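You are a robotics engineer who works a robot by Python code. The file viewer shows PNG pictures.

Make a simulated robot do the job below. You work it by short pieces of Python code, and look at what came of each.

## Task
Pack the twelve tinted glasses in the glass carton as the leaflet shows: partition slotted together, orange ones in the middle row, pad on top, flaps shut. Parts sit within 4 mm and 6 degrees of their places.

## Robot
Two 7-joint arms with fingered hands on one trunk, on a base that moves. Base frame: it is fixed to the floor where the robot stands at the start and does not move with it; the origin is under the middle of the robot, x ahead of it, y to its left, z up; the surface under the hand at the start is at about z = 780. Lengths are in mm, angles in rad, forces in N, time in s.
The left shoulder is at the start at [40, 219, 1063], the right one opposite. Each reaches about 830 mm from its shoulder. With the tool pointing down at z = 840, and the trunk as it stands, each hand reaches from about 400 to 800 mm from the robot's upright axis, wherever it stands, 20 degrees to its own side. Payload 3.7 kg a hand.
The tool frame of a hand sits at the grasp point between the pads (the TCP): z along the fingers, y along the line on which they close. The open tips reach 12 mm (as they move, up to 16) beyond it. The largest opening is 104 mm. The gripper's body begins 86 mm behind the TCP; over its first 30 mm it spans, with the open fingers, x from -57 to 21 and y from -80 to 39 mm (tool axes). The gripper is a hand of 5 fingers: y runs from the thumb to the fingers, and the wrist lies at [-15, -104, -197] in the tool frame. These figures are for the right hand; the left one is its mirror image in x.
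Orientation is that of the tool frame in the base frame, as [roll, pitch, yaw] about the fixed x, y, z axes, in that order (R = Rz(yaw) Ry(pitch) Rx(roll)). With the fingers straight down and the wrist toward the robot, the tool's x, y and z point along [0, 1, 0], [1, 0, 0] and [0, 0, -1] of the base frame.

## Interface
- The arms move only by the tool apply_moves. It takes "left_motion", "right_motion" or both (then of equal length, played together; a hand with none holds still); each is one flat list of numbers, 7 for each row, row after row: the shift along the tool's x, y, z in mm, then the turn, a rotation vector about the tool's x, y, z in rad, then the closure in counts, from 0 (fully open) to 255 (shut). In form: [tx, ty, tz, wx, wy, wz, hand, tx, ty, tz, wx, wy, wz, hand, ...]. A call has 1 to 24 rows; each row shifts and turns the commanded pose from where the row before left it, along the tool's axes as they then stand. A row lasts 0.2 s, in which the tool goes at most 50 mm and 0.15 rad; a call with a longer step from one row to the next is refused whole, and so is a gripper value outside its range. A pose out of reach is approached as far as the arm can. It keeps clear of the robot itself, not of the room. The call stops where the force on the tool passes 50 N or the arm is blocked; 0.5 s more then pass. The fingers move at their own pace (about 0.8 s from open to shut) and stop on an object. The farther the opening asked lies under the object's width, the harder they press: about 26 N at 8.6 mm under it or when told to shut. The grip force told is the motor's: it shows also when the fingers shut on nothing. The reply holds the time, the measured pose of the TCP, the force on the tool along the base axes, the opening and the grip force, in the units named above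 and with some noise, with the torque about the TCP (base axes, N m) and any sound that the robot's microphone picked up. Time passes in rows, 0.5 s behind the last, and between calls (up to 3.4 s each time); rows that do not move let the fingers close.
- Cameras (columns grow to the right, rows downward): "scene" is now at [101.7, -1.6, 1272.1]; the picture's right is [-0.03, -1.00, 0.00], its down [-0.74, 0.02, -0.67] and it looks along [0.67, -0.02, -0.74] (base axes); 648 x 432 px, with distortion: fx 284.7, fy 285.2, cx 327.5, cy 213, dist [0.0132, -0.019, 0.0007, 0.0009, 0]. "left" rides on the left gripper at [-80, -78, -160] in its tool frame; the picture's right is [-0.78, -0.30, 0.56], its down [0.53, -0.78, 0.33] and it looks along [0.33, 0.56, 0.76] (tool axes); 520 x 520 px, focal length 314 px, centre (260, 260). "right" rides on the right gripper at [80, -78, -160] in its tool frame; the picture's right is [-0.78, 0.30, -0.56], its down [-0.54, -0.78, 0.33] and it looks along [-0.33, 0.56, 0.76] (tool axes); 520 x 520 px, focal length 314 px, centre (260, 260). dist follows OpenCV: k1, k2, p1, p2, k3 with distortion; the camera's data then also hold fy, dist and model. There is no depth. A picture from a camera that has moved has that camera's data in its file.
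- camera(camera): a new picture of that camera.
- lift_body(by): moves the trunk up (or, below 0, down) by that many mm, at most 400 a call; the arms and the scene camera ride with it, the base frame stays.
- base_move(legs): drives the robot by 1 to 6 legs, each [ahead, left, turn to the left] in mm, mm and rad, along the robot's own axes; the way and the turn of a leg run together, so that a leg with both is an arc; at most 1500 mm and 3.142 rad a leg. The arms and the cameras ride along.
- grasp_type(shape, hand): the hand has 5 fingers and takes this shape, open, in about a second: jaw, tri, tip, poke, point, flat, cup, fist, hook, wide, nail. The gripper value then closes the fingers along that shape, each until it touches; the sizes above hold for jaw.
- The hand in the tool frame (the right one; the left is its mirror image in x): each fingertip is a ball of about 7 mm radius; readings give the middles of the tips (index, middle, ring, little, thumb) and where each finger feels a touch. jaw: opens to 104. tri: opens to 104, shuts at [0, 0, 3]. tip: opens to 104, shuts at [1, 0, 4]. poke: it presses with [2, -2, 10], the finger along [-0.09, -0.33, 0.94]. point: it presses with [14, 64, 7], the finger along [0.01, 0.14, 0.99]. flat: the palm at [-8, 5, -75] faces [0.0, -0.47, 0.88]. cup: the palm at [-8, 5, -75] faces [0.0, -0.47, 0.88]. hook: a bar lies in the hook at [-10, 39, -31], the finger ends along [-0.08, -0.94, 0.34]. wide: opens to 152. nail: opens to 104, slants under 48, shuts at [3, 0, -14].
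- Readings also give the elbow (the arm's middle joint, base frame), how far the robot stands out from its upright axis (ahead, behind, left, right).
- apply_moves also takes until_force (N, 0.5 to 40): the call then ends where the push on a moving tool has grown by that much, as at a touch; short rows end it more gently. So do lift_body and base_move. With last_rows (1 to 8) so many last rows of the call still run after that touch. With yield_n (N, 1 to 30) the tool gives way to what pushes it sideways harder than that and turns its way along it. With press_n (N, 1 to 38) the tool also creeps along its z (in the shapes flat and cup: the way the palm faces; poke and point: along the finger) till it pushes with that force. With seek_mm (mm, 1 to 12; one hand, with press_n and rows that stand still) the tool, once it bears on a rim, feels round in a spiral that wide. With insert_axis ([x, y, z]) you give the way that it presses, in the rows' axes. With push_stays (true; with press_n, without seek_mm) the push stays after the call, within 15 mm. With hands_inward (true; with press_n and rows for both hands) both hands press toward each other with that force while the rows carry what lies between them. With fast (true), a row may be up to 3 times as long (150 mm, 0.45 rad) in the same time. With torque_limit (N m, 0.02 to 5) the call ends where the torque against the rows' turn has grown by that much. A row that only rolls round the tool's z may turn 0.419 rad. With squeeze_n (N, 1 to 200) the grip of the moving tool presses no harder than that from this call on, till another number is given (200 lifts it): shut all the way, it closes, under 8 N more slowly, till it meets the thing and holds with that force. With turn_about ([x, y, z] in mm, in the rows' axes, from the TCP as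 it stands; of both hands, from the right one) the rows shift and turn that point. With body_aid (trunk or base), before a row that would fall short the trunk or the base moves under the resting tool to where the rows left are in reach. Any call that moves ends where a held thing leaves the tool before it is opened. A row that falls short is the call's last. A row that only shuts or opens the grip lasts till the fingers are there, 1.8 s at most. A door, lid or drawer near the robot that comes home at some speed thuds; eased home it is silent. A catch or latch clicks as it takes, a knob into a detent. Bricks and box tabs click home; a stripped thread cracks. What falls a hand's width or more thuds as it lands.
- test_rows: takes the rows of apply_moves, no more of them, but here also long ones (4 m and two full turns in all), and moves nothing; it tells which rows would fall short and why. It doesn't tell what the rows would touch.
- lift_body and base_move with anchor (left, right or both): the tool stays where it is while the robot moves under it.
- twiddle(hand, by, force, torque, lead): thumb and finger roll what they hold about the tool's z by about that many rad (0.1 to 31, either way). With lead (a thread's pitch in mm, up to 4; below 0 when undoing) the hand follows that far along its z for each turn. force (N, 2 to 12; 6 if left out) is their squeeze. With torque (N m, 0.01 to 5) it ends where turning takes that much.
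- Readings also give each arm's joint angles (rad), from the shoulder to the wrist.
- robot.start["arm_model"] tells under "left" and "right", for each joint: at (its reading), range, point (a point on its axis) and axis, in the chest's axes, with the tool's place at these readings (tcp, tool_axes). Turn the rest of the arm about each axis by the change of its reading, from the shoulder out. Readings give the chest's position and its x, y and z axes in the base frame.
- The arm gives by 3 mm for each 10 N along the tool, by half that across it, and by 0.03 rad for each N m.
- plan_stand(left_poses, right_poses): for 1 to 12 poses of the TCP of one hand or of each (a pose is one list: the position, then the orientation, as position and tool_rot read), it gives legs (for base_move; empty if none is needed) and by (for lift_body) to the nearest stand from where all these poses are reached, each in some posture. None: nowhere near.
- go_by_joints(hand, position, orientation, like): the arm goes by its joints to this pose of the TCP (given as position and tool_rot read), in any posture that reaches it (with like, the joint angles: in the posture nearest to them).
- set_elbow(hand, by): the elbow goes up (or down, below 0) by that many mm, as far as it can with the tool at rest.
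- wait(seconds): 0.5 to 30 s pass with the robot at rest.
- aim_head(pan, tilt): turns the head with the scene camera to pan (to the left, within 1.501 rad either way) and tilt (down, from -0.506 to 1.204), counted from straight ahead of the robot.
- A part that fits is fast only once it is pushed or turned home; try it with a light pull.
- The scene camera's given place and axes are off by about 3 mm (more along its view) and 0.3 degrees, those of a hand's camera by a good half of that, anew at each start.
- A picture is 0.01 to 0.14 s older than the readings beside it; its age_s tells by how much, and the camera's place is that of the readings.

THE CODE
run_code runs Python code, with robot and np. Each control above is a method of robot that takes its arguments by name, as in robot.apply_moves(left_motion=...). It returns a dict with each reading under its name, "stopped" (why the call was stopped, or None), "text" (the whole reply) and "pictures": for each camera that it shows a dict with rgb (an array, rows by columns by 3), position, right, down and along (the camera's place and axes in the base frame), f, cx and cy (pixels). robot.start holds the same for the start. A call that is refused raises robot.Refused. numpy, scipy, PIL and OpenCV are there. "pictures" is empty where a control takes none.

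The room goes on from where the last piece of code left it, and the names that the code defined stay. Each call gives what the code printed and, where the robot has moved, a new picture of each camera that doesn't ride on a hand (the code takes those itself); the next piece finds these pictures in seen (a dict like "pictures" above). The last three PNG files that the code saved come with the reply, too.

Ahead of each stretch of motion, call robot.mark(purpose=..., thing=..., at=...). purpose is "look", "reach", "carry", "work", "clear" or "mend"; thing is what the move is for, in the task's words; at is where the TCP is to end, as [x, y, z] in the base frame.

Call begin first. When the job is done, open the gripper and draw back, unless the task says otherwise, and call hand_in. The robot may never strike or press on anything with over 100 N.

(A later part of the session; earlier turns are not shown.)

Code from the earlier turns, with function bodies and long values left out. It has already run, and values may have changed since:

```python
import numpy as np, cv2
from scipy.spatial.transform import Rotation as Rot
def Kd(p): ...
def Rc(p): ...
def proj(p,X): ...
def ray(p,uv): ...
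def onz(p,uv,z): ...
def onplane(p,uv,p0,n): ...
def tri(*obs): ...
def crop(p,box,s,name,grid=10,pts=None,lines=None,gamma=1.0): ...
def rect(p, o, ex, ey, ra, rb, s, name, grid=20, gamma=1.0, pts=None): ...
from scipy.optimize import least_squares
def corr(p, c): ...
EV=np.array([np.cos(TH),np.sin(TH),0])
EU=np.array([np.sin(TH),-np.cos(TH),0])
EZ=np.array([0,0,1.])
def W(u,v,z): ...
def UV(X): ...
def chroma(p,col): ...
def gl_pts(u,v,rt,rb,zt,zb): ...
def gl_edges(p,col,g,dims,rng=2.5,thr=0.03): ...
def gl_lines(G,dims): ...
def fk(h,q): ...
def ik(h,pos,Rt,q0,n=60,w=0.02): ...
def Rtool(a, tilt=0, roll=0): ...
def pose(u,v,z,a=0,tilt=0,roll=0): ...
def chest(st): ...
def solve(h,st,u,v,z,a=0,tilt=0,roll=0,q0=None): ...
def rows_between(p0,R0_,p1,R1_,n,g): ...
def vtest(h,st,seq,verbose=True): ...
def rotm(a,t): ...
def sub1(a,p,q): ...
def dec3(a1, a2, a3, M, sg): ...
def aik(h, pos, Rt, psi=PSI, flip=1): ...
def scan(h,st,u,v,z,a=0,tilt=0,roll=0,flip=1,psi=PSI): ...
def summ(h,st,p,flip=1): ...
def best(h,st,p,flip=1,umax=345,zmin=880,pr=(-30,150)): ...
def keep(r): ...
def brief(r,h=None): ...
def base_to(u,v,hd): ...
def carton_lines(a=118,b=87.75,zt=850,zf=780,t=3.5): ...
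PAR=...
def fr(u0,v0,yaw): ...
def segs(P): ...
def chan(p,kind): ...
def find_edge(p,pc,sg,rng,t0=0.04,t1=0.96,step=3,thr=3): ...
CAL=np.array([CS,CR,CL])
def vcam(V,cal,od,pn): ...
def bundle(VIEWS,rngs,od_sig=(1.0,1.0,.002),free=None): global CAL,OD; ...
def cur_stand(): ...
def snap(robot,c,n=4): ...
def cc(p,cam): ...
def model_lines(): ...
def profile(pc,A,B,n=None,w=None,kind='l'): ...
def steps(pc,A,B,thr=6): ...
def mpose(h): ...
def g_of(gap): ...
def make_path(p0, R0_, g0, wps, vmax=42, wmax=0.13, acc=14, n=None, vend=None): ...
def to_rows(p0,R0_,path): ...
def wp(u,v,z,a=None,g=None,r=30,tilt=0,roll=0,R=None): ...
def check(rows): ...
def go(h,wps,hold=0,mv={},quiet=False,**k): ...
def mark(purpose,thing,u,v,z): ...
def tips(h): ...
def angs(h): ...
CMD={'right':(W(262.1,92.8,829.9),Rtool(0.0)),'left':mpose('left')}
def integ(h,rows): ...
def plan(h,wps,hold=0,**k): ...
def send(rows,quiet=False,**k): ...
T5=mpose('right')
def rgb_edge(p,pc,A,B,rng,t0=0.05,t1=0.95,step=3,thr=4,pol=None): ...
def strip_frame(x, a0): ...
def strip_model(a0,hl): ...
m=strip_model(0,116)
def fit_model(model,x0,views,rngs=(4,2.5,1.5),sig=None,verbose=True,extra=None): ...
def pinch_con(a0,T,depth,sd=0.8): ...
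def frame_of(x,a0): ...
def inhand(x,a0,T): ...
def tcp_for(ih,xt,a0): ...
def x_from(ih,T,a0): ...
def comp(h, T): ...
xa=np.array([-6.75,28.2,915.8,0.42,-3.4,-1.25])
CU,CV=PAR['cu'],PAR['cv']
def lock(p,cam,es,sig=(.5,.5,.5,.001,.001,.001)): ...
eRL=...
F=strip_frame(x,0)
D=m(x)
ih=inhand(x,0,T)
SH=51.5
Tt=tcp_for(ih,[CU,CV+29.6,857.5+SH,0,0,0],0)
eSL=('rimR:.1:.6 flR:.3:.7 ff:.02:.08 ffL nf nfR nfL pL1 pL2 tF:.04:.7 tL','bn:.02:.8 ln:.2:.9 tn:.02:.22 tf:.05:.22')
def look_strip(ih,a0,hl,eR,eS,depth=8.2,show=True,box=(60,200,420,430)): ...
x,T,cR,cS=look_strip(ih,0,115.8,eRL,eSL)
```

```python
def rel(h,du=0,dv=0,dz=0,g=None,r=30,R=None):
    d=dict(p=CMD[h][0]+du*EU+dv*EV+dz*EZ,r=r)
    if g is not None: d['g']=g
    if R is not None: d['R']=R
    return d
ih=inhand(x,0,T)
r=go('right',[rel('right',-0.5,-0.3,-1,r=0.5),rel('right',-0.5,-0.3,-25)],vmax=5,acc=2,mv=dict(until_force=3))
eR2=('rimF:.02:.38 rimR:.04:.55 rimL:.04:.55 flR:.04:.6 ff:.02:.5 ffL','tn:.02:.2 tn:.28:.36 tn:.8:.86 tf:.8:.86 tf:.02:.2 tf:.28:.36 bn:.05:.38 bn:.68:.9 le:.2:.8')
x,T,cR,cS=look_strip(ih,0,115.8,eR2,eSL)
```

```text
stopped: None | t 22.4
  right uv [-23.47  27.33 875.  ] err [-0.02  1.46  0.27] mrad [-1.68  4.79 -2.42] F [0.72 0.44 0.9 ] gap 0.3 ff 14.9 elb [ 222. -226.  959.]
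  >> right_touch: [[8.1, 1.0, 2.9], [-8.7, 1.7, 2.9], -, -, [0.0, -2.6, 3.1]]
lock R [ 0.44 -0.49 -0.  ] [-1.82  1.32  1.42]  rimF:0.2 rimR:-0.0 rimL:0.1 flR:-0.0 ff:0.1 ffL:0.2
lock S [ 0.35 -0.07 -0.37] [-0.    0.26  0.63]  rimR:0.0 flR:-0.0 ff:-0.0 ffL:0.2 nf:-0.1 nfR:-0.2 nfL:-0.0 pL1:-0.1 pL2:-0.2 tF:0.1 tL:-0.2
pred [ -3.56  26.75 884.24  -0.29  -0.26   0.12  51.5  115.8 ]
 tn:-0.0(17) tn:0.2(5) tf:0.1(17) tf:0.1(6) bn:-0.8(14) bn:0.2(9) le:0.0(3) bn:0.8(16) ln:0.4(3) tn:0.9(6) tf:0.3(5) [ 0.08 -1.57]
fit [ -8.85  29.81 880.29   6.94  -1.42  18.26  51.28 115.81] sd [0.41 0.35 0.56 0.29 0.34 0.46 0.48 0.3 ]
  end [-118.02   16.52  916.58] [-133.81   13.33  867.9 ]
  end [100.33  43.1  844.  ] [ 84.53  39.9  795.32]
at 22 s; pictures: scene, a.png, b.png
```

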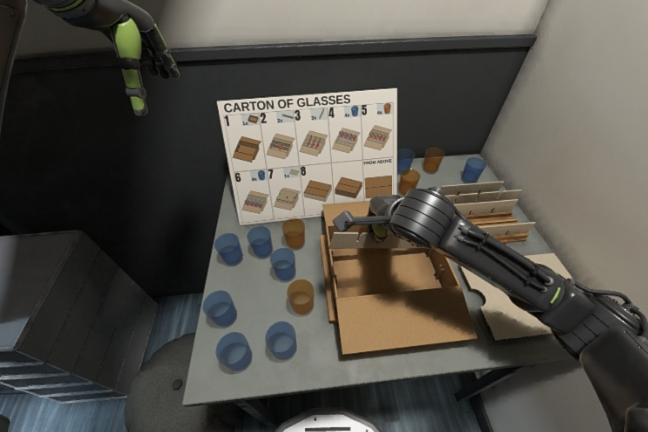

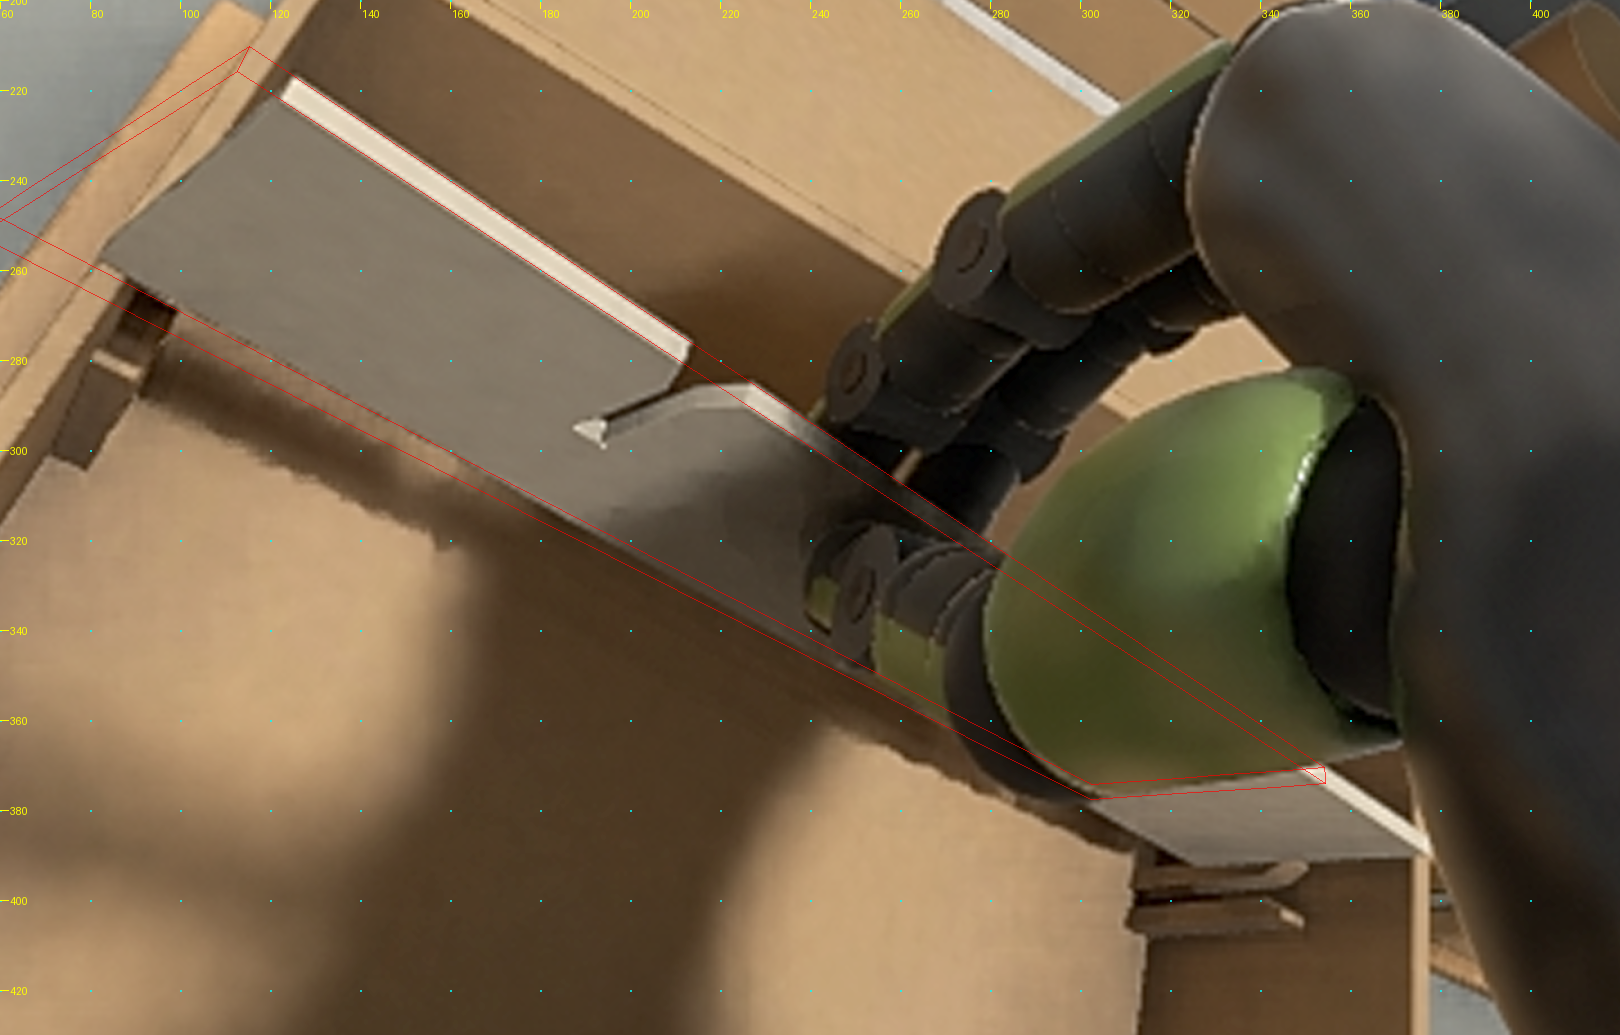

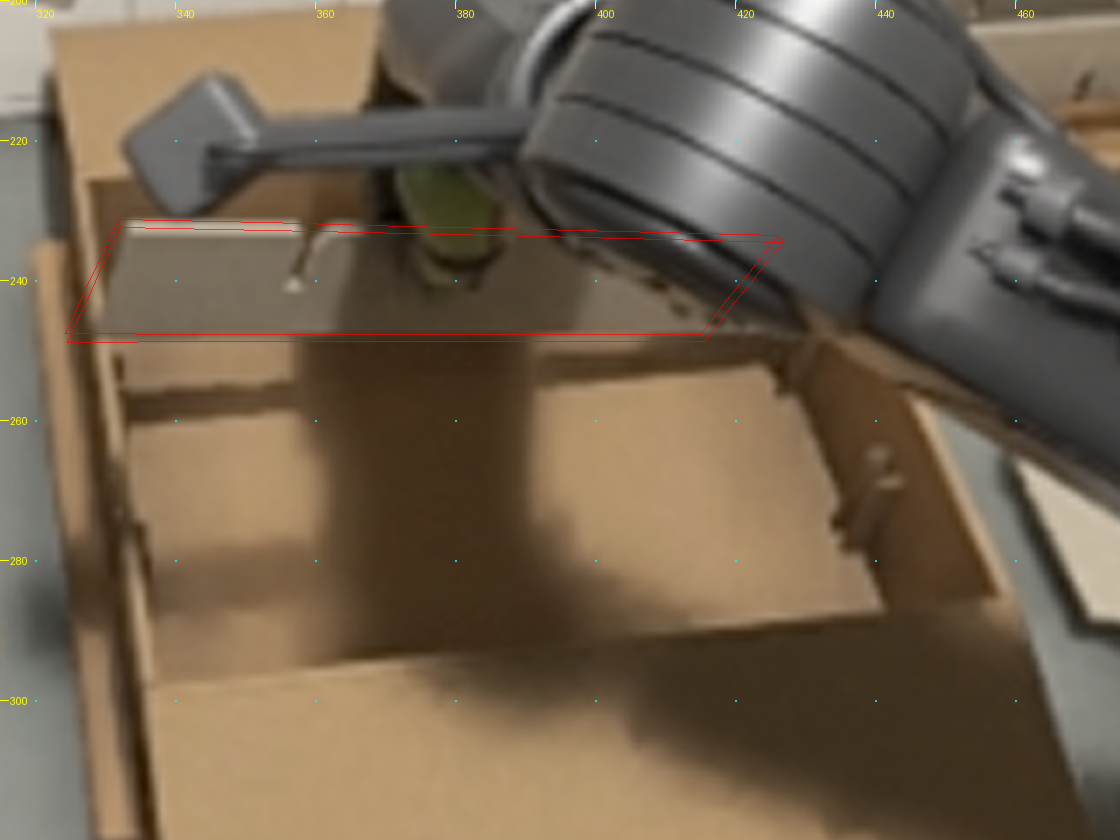

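```python
crop(cR,(60,205,140,310),11,'a.png',gamma=0.8)
crop(cR,(290,350,400,420),11,'b.png',gamma=0.8)
cR=cc(cR if False else snap(robot,'right',3),'R'); cR=lock(snap(robot,'right',3),'R','rimF:.02:.38 rimR:.04:.55 rimL:.04:.55 flR:.04:.6 ff:.02:.5 ffL')
def res(x):
    F=strip_frame(x,0)
    q=proj(cR,[F(-116,-1.5,0),F(-116,1.5,0),F(-116,-1.5,-SH),F(116,-1.5,-SH)])-np.array([(122,221.7),(125.2,217),(82.7,257.5),(326,392)])
    return np.r_[q.ravel()/0.5,pinch_con(0,T,8.2)(x)]
s=least_squares(res,[-3,26,880,0,0,12]); print(s.x,s.fun)
x=fit_model(m,np.r_[s.x,SH,115.9],[(cR,cR,'tn:.02:.2 tn:.28:.36 tn:.85:.95 tf:.85:.95 tf:.02:.2 tf:.28:.36 bn:.05:.38 bn:.85:.95 le:.2:.8 ln:.2:.9 rn:.1:.5'),(cS,cS,'bn:.02:.7 ln:.2:.9 tn:.02:.22 tf:.05:.22')],rngs=(2,1.2),sig=[5,5,5,3,5,3,0.5,0.3],extra=pinch_con(0,T,8.2))
F=strip_frame(x,0)
for l in(-x[7],x[7]): print('  end',UV(F(l,0,0)),UV(F(l,0,-x[6])))
D=m(x); crop(cR,(60,200,420,430),4.5,'c.png',lines=[v[:2] for v in D.values()]+model_lines()[:8],gamma=0.8,grid=20)
```

```text
lock R [ 0.43 -0.5   0.  ] [-1.84  1.34  1.42]  rimF:0.1 rimR:-0.0 rimL:0.1 flR:0.0 ff:0.1 ffL:0.2
[ -0.81  29.22 880.1    1.73  -0.55  10.59] [ 0.19  0.38 -0.29  0.2  -0.2  -0.3  -0.17  0.48 -1.33 -1.14]
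 tn:0.2(18) tn:0.1(5) tn:0.2(10) tf:0.2(10) tf:0.2(18) tf:0.1(8) bn:-0.1(27) bn:-0.0(9) le:0.0(3) rn:-0.0(6) bn:0.4(20) ln:-0.5(3) tn:0.3(6) tf:0.7(5) [-0.29 -1.97]
fit [ -0.98  28.79 880.63   1.95  -0.56  11.1   51.57 115.97] sd [0.26 0.28 0.45 0.12 0.29 0.19 0.46 0.29]
  end [-114.71   24.92  902.95] [-124.61   24.08  852.34]
  end [112.75  32.66 858.31] [102.85  31.82 807.71]
at 22 s; pictures: a.png, b.png, c.png
```

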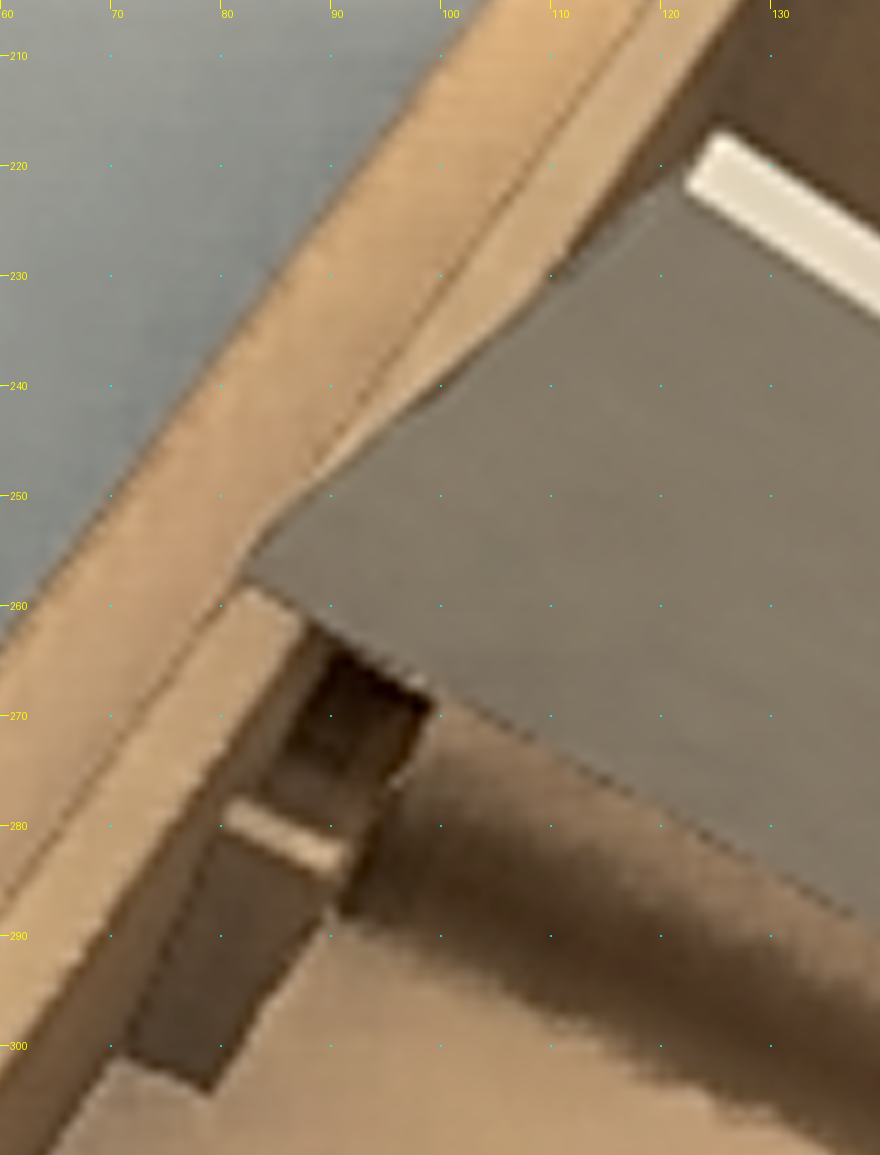

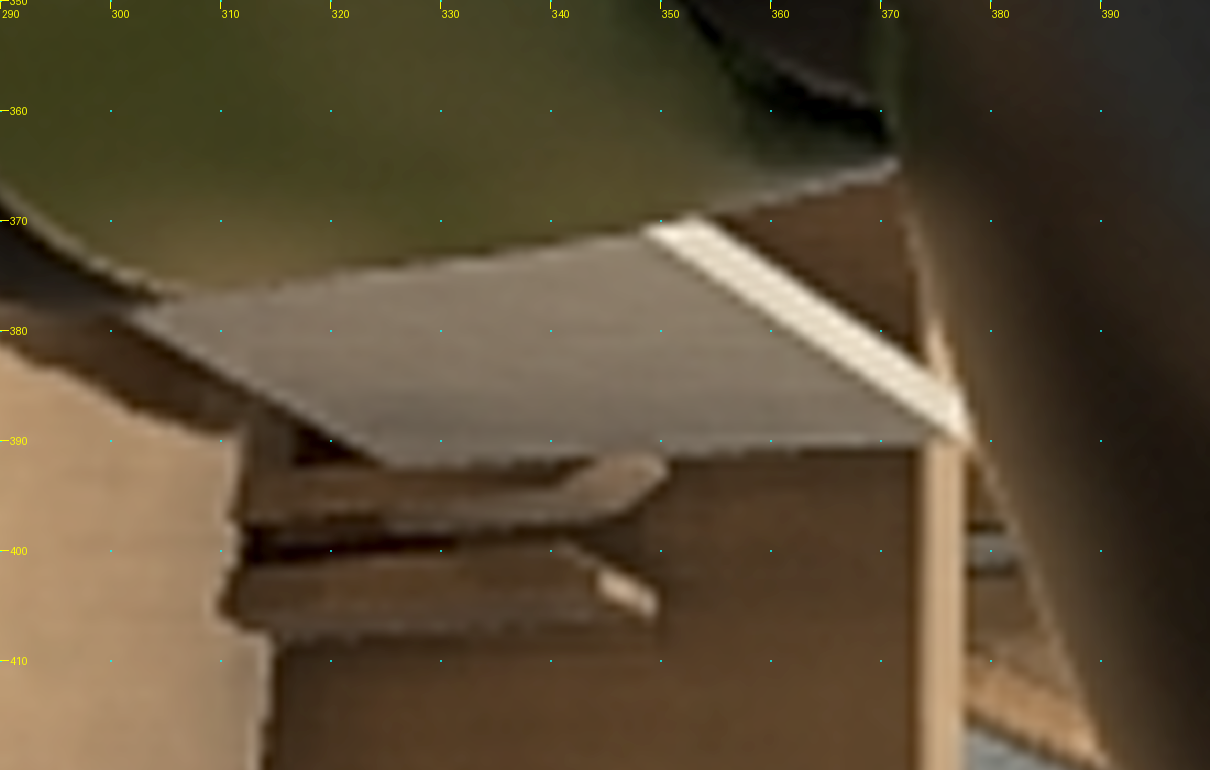

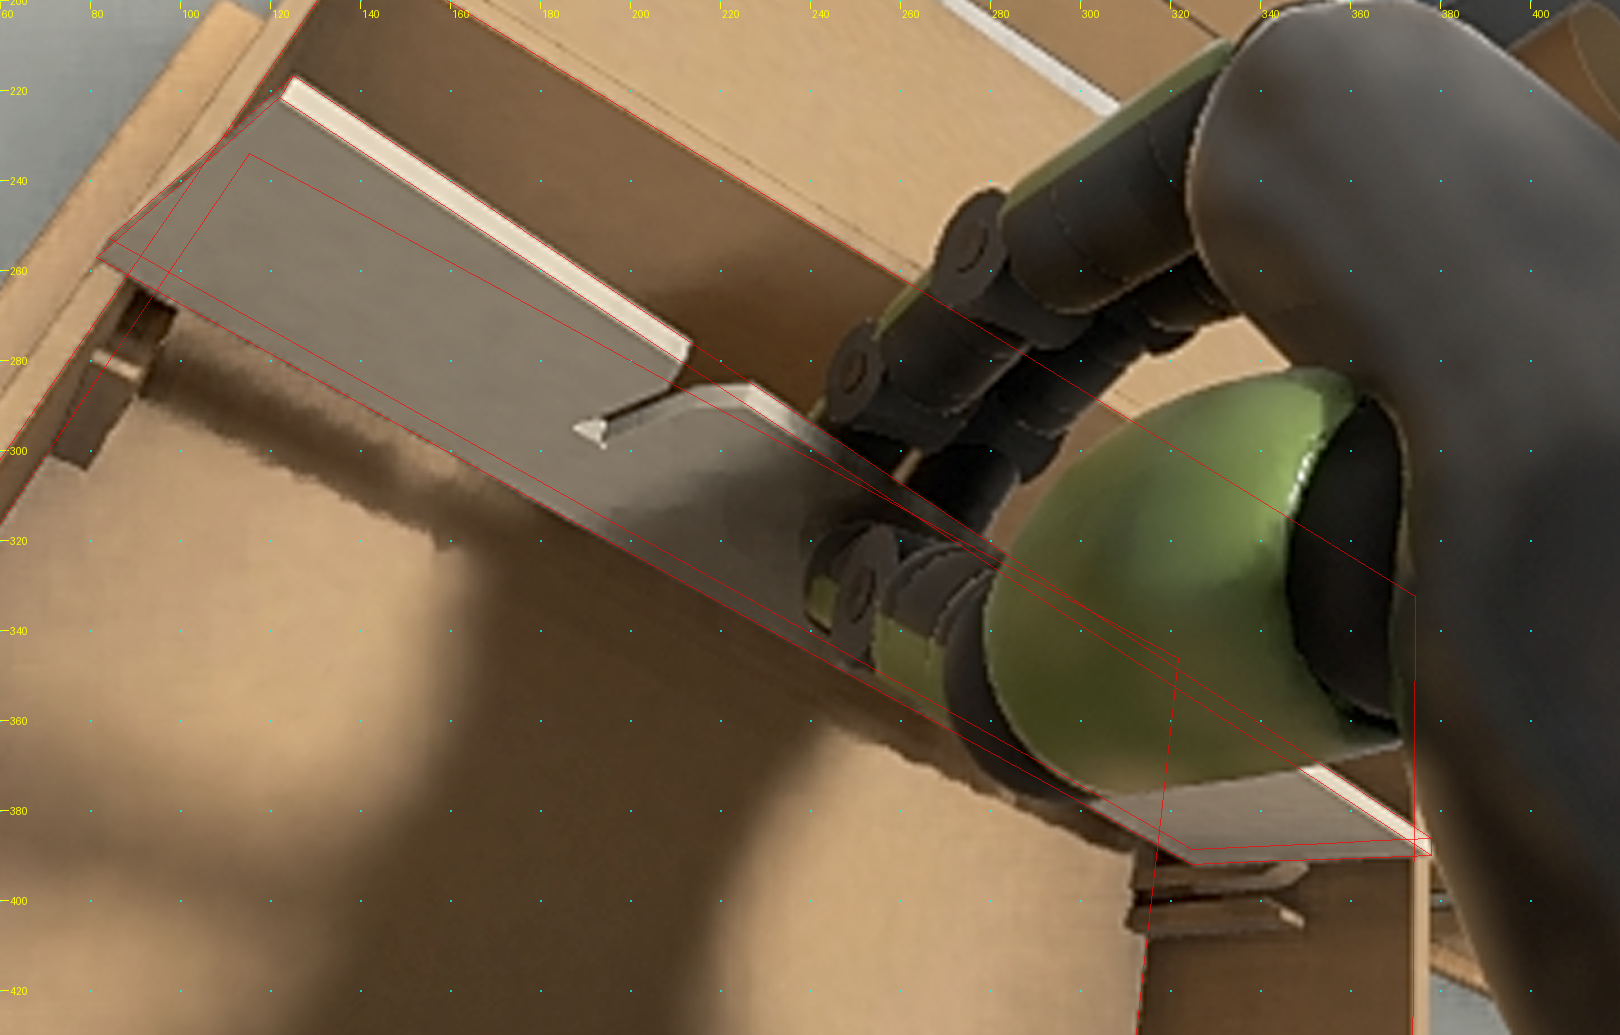

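```python
ih=inhand(x,0,T)
def x_end(side,u_b,z_b,v,pitch,hl=116,a0=0):
    # strip pose with the bottom corner of that side (+1/-1) at u_b,z_b
    x_=np.array([0,v,900,0,0,pitch],float); c=UV(strip_frame(x_,a0)(side*hl,0,-SH)); x_[0]+=u_b-c[0]; x_[2]+=z_b-c[2]; return x_
WR=CU+PAR['a']; WL=CU-PAR['a']
xm=x_end(1,105.5,830,CV+29.6,7); xe=x_end(1,WR-0.6,847,CV+29.6,2.6)
for xx in(xm,xe): print(xx,UV(strip_frame(xx,0)(-116,0,-SH)))
Tm=tcp_for(ih,xm,0); Te=tcp_for(ih,xe,0)
mark('mend','long partition strip',*UV(Te[0]))
r=go('right',[dict(p=Tm[0],R=Tm[1],r=6),dict(p=Te[0],R=Te[1])],vmax=9,wmax=0.03,acc=4,vend=2,hold=2)
eR3=('rimF:.02:.38 rimR:.04:.55 rimL:.04:.55 flR:.04:.6 ff:.02:.5 ffL','tn:.02:.2 tn:.28:.36 tn:.8:.86 tf:.8:.86 tf:.02:.2 tf:.28:.36 bn:.05:.38 bn:.72:.92 le:.2:.8 ln:.1:.9 rn:.5:.75')
x,T,cR,cS=look_strip(ih,0,115.9,eR3,eSL)
```

```text
[ -3.36  25.83 895.25   0.     0.     7.  ] [-124.77   25.83  858.27]
[ -0.95  25.83 903.71   0.     0.     2.6 ] [-119.17   25.83  857.52]
stopped: None | t 24.5
  right uv [-23.55  25.3  896.1 ] err [-1.15  0.06  1.3 ] mrad [-4.81  1.4  -1.06] F [-0.08  0.95  0.  ] gap 0.1 ff 14.7 elb [ 204. -201.  964.]
  >> left_mean force: [-0.18, 0.06, 0.03] | right_mean force: [0.23, -0.24, -0.04] | right_touch: [[9.2, 0.8, 3.0], [-9.4, 2.4, 2.9], -, -, [0.0, -2.5, 3.5]]
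lock R [ 0.14 -0.    0.43] [-1.45  0.55  0.73]  rimF:0.2 rimR:-0.1 rimL:0.1 flR:-0.1 ff:0.1 ffL:0.1
lock S [ 0.28 -0.01 -0.39] [-0.05  0.12  0.4 ]  rimR:0.0 flR:-0.0 ff:-0.0 ffL:0.1 nf:-0.1 nfR:-0.1 nfL:0.1 pL1:-0.2 pL2:-0.2 tF:0.0 tL:-0.1
pred [ -2.08  25.91 904.97  -0.07  -0.28   2.68  51.5  115.9 ]
 tn:0.2(19) tn:0.0(4) tn:0.1(6) tf:0.2(5) tf:0.1(19) tf:-0.0(5) bn:0.0(29) bn:-0.2(19) le:-0.1(3) ln:-0.0(12) bn:0.5(21) ln:-0.2(2) tn:0.3(7) tf:0.6(6) [ 1.02 -0.64]
fit [ -3.97  25.09 905.82  -0.47  -0.15  -2.81  51.41 115.91] sd [0.31 0.33 0.55 0.1  0.29 0.16 0.48 0.3 ]
  end [-119.74   26.03  900.14] [-117.22   25.88  848.79]
  end [111.79  24.15 911.5 ] [114.31  24.   860.15]
at 25 s; pictures: scene, a.png, b.png
```

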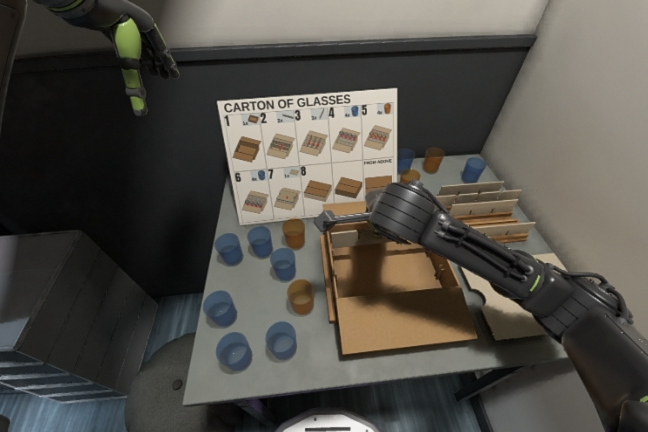

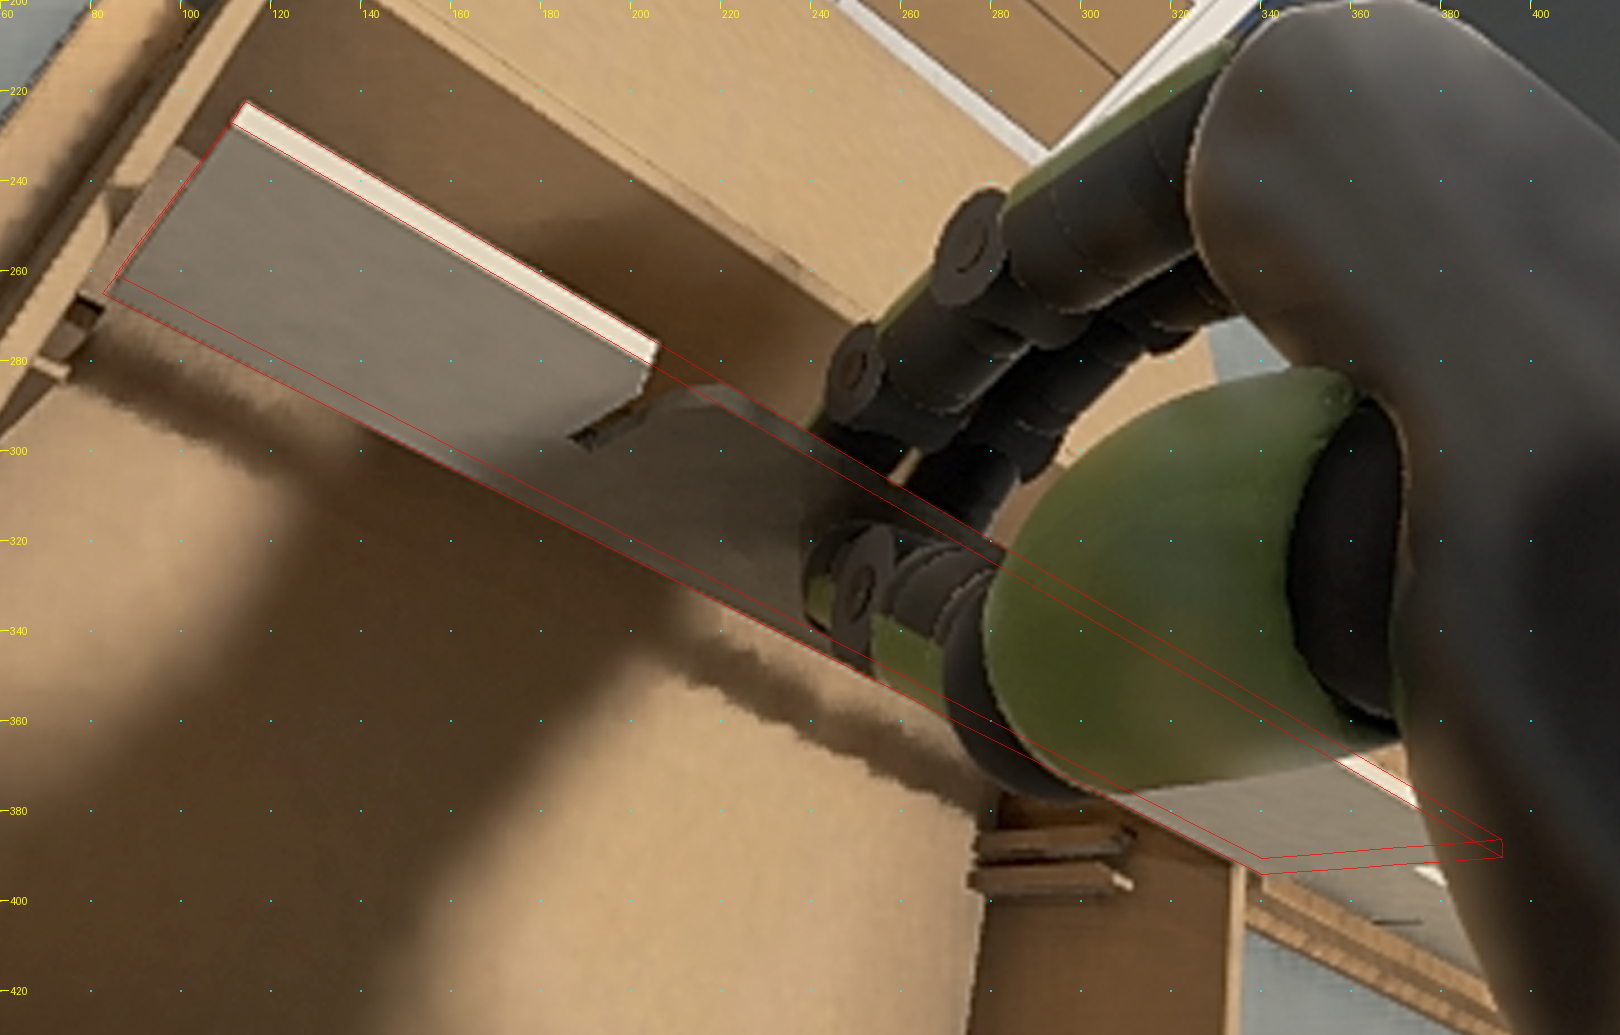

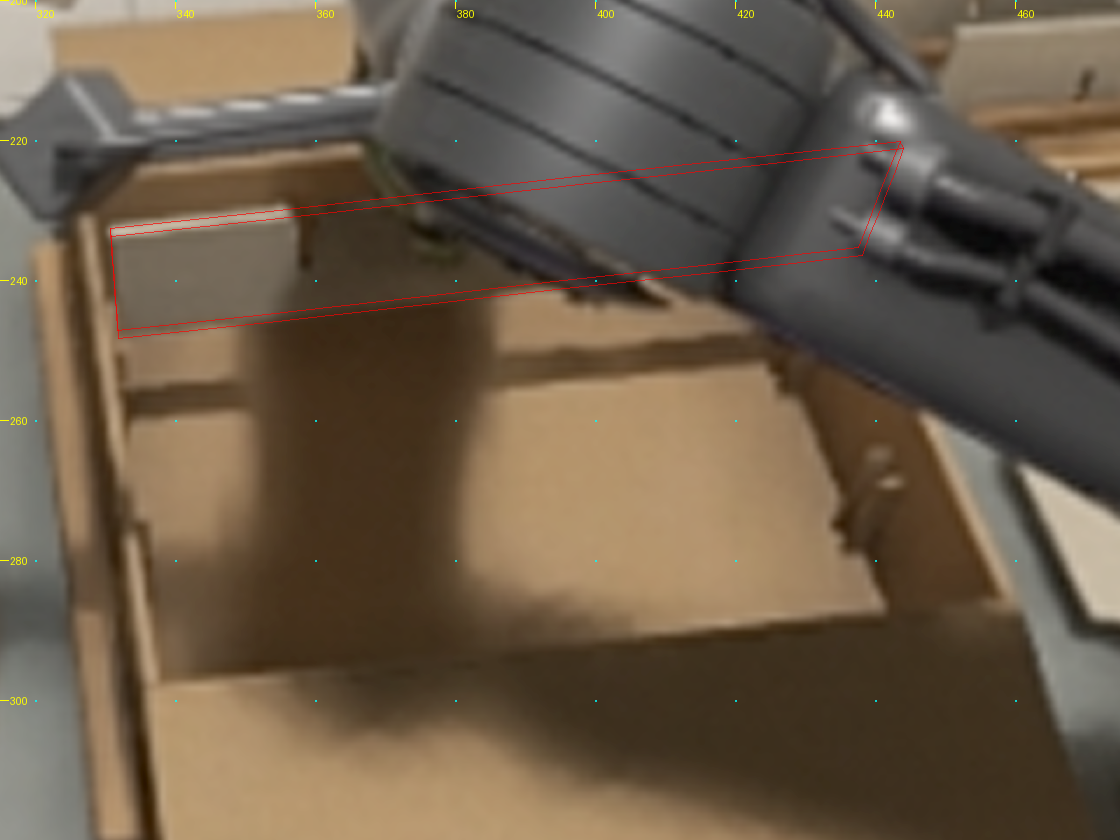

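```python
ih=inhand(x,0,T)
def tgt(x_,T0=None):
    Tt=tcp_for(ih,x_,0); return dict(p=Tt[0],R=Tt[1],r=1)
x1=x_end(-1,WL+0.6,848,CV+29.6,-2.8); x2=x_end(-1,WL+0.5,845,CV+29.6,-0.3)
w1,w2=tgt(x1),tgt(x2)
for w in(w1,w2): w['p']=w['p']+0.5*(CMD['right'][0]-T[0])
r=go('right',[w1,w2],vmax=2,wmax=0.012,acc=1.5,hold=2)
eSL=('flR:.3:.6 ffL nf nfR nfL pL1 pL2 tF:.04:.7 tL','bn:.02:.55 ln:.2:.9 tn:.02:.2 tf:.05:.2')
x,T,cR,cS=look_strip(ih,0,115.9,eR3,eSL)
```

```text
stopped: None | t 26.2
  right uv [-23.71  24.61 888.8 ] err [-0.07 -1.26  1.19] mrad [-2.09  1.33 -0.49] F [0.44 0.1  0.5 ] gap 0.1 ff 15.0 elb [ 210. -210.  959.]
  >> left_mean force: [0.12, -0.3, 0.12] | right_mean force: [0.05, 0.01, -0.15] | right_touch: [[9.1, 0.4, 3.4], [-8.7, 1.6, 2.6], -, -, [-0.5, -1.5, 2.3]]
lock R [ 0.16 -0.1   0.7 ] [-1.07  0.13  0.33]  rimF:0.3 rimR:-0.1 rimL:0.1 flR:-0.1 ff:0.2 ffL:0.1
lock S [ 0.31  0.01 -0.3 ] [-0.11  0.09  0.58]  flR:-0.0 ffL:0.2 nf:0.0 nfR:-0.1 nfL:0.1 pL1:-0.1 pL2:-0.1 tF:0.0 tL:-0.1
pred [ -3.72  24.56 897.63  -0.03  -0.12  -0.22  51.5  115.9 ]
 tn:0.2(19) tn:0.1(3) tn:0.1(6) tf:0.2(5) tf:0.1(19) tf:0.0(5) bn:0.0(30) bn:-0.0(19) le:-0.2(3) ln:-0.2(12) rn:0.2(2) bn:0.4(18) ln:-0.7(2) tn:0.2(6) tf:0.6(5) [ 1.19 -2.05]
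fit [ -3.36  24.41 898.91  -0.26  -0.18  -0.67  51.21 116.16] sd [0.29 0.27 0.44 0.08 0.29 0.14 0.47 0.27]
  end [-119.52   24.94  897.55] [-118.92   24.78  846.35]
  end [112.79  23.87 900.28] [113.39  23.71 849.07]
at 26 s; pictures: scene, a.png, b.png
```

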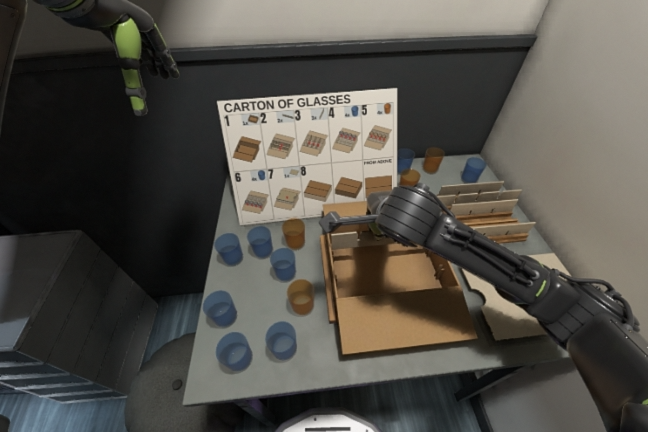

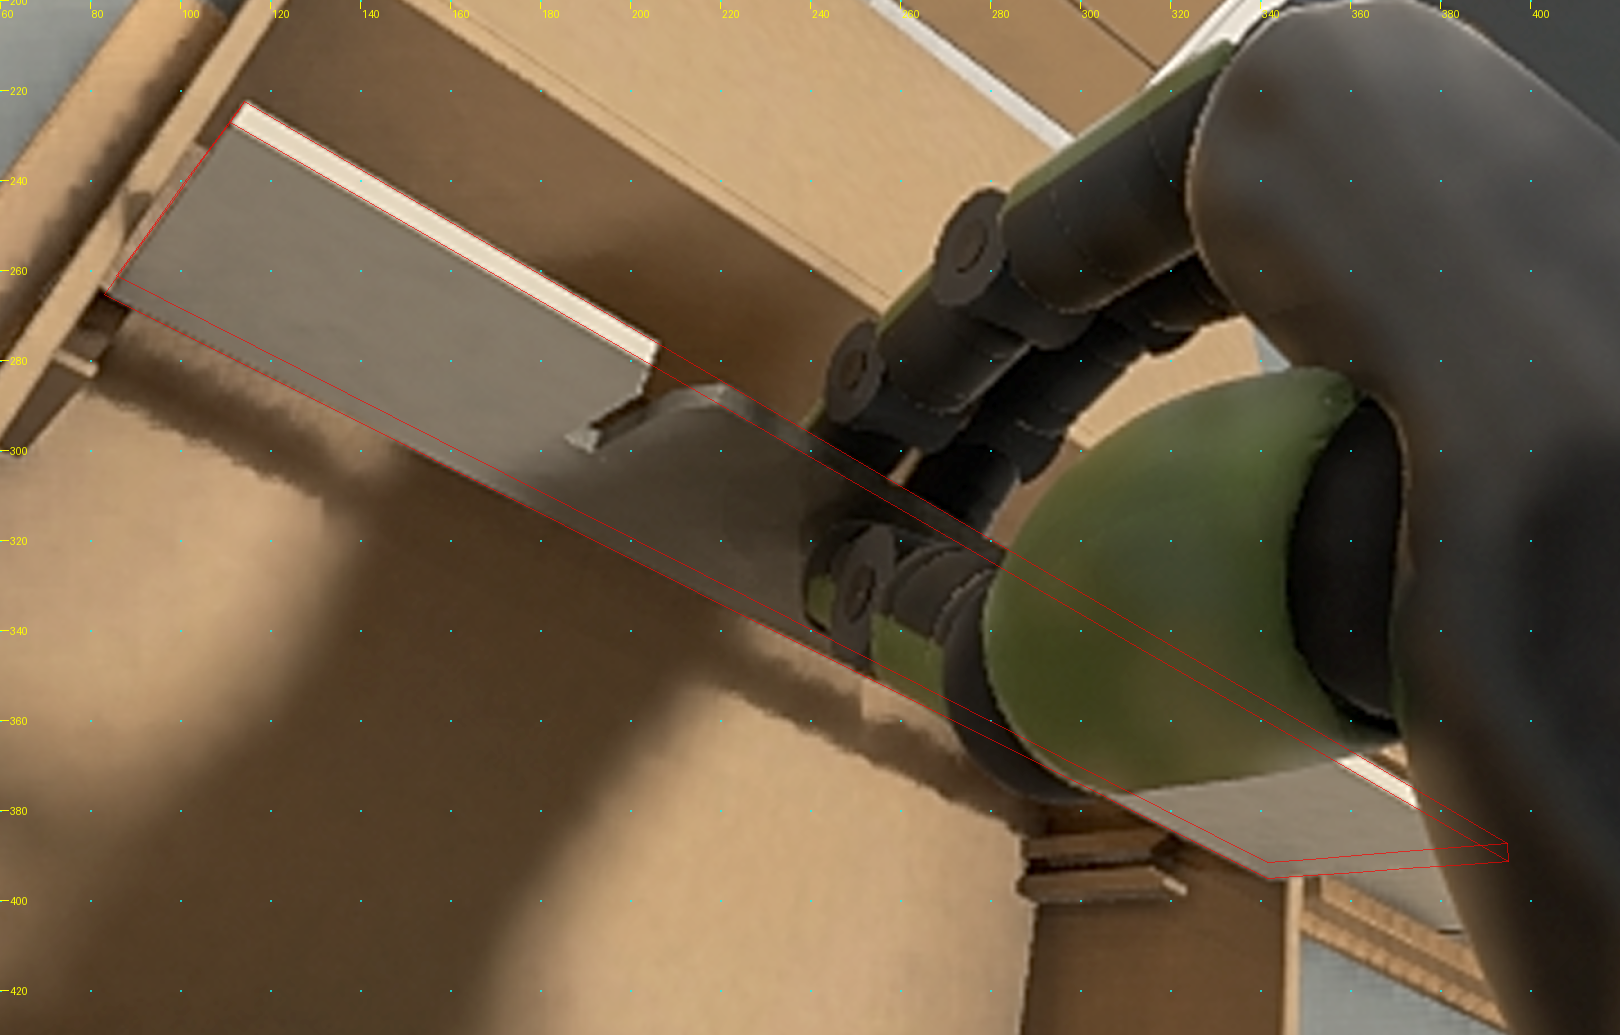

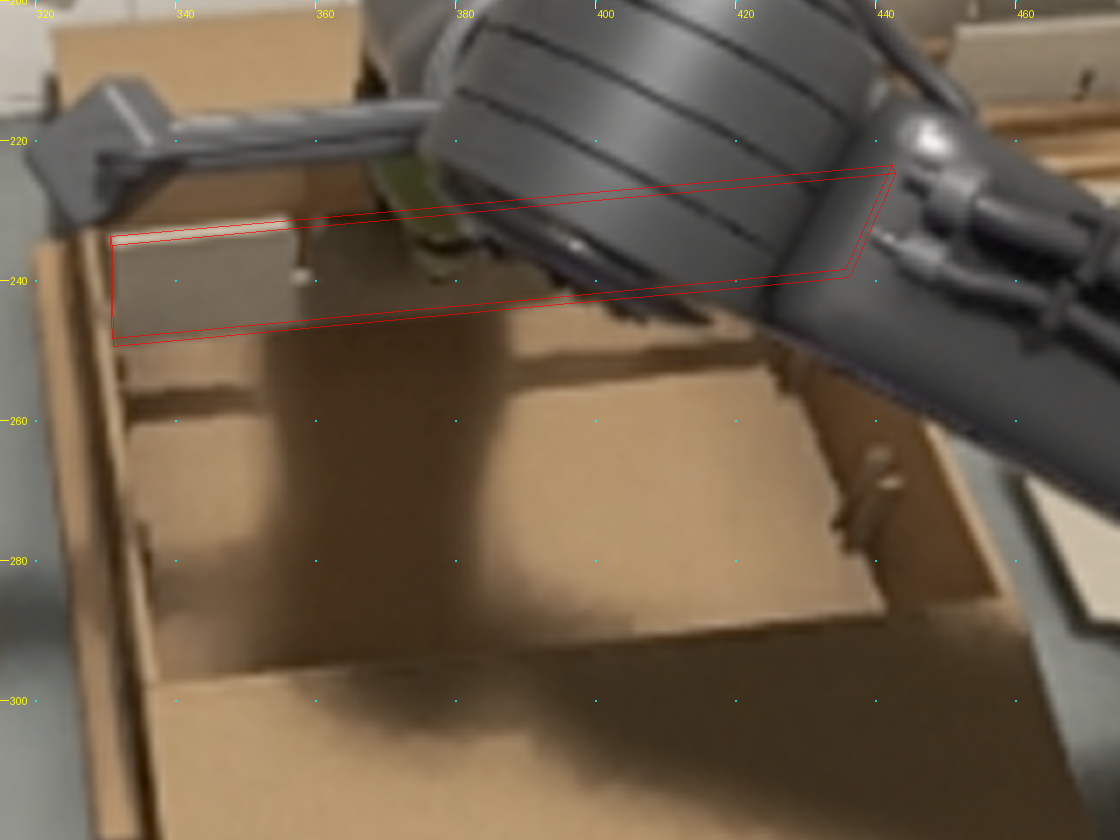

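```python
ih=inhand(x,0,T)
def tgt(x_,a0=0,k=0.5,r=1):
    Tt=tcp_for(ih,x_,a0); return dict(p=Tt[0]+k*(CMD['right'][0]-T[0]),R=Tt[1],r=r)
mark('carry','long partition strip',-23,26,828)
r=go('right',[tgt([CU,CV+29.6,840+SH,0,0,0],r=3),tgt([CU,CV+29.6,812+SH,0,0,0])],vmax=4,wmax=0.012,acc=2,mv=dict(until_force=3))
eR4=('rimF:.02:.38 rimR:.04:.55 rimL:.04:.55 flR:.04:.6 ff:.02:.5 ffL','tn:.02:.2 tn:.28:.36 tn:.8:.86 tf:.8:.86 tf:.02:.2 tf:.28:.36 bn:.08:.38 bn:.72:.92 le:.2:.8')
x,T,cR,cS=look_strip(ih,0,115.9,eR4,eSL)
```

```text
stopped: stopped in row 8 (right hand): the force on the tool changed by as much as was asked; the commanded pose now lies on the row's line, as far along as the tool got | t 28.3
  right uv [-23.61  27.16 869.8 ] err [0. 0. 0.] mrad [0. 0. 0.] F [-0.79 -1.15 -0.5 ] gap 0.0 ff 14.9 elb [ 209. -222.  954.]
  >> right_touch: [[9.1, 1.5, 2.5], [-10.7, 1.4, 2.7], -, -, [0.3, -1.7, 3.0]] | stopped in row 8 (right hand): the force on the tool changed by as much as was asked; the commanded pose now lies on the row's line, as far along as the tool got
lock R [-0.3   0.07 -0.38] [-1.14  0.35  0.4 ]  rimF:0.0 rimR:-0.0 rimL:0.1 flR:-0.1 ff:0.1 ffL:0.1
lock S [ 0.35 -0.04 -0.34] [-0.    0.24  0.6 ]  flR:0.0 ffL:0.3 nf:-0.0 nfR:-0.2 nfL:-0.0 pL1:-0.2 pL2:-0.1 tF:-0.0 tL:-0.1
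pred [ -3.16  26.95 879.69  -0.26  -0.13  -0.04  51.5  115.9 ]
 tn:0.2(19) tn:0.1(6) tf:0.2(6) tf:0.1(19) tf:0.1(6) bn:-0.0(27) bn:-0.0(15) le:0.0(3) bn:0.2(17) ln:-0.0(2) tn:0.3(6) tf:0.5(5) [ 0.9  -0.39]
fit [ -3.11  26.33 878.45  -1.85   0.82  -0.31  51.5  115.9 ] sd [0.31 0.35 0.56 0.2  0.29 0.34 0.48 0.3 ]
  end [-118.95   30.07  877.82] [-118.64   30.79  826.33]
  end [112.73  22.6  879.08] [113.03  23.32 827.59]
at 28 s; pictures: scene, a.png, b.png
```

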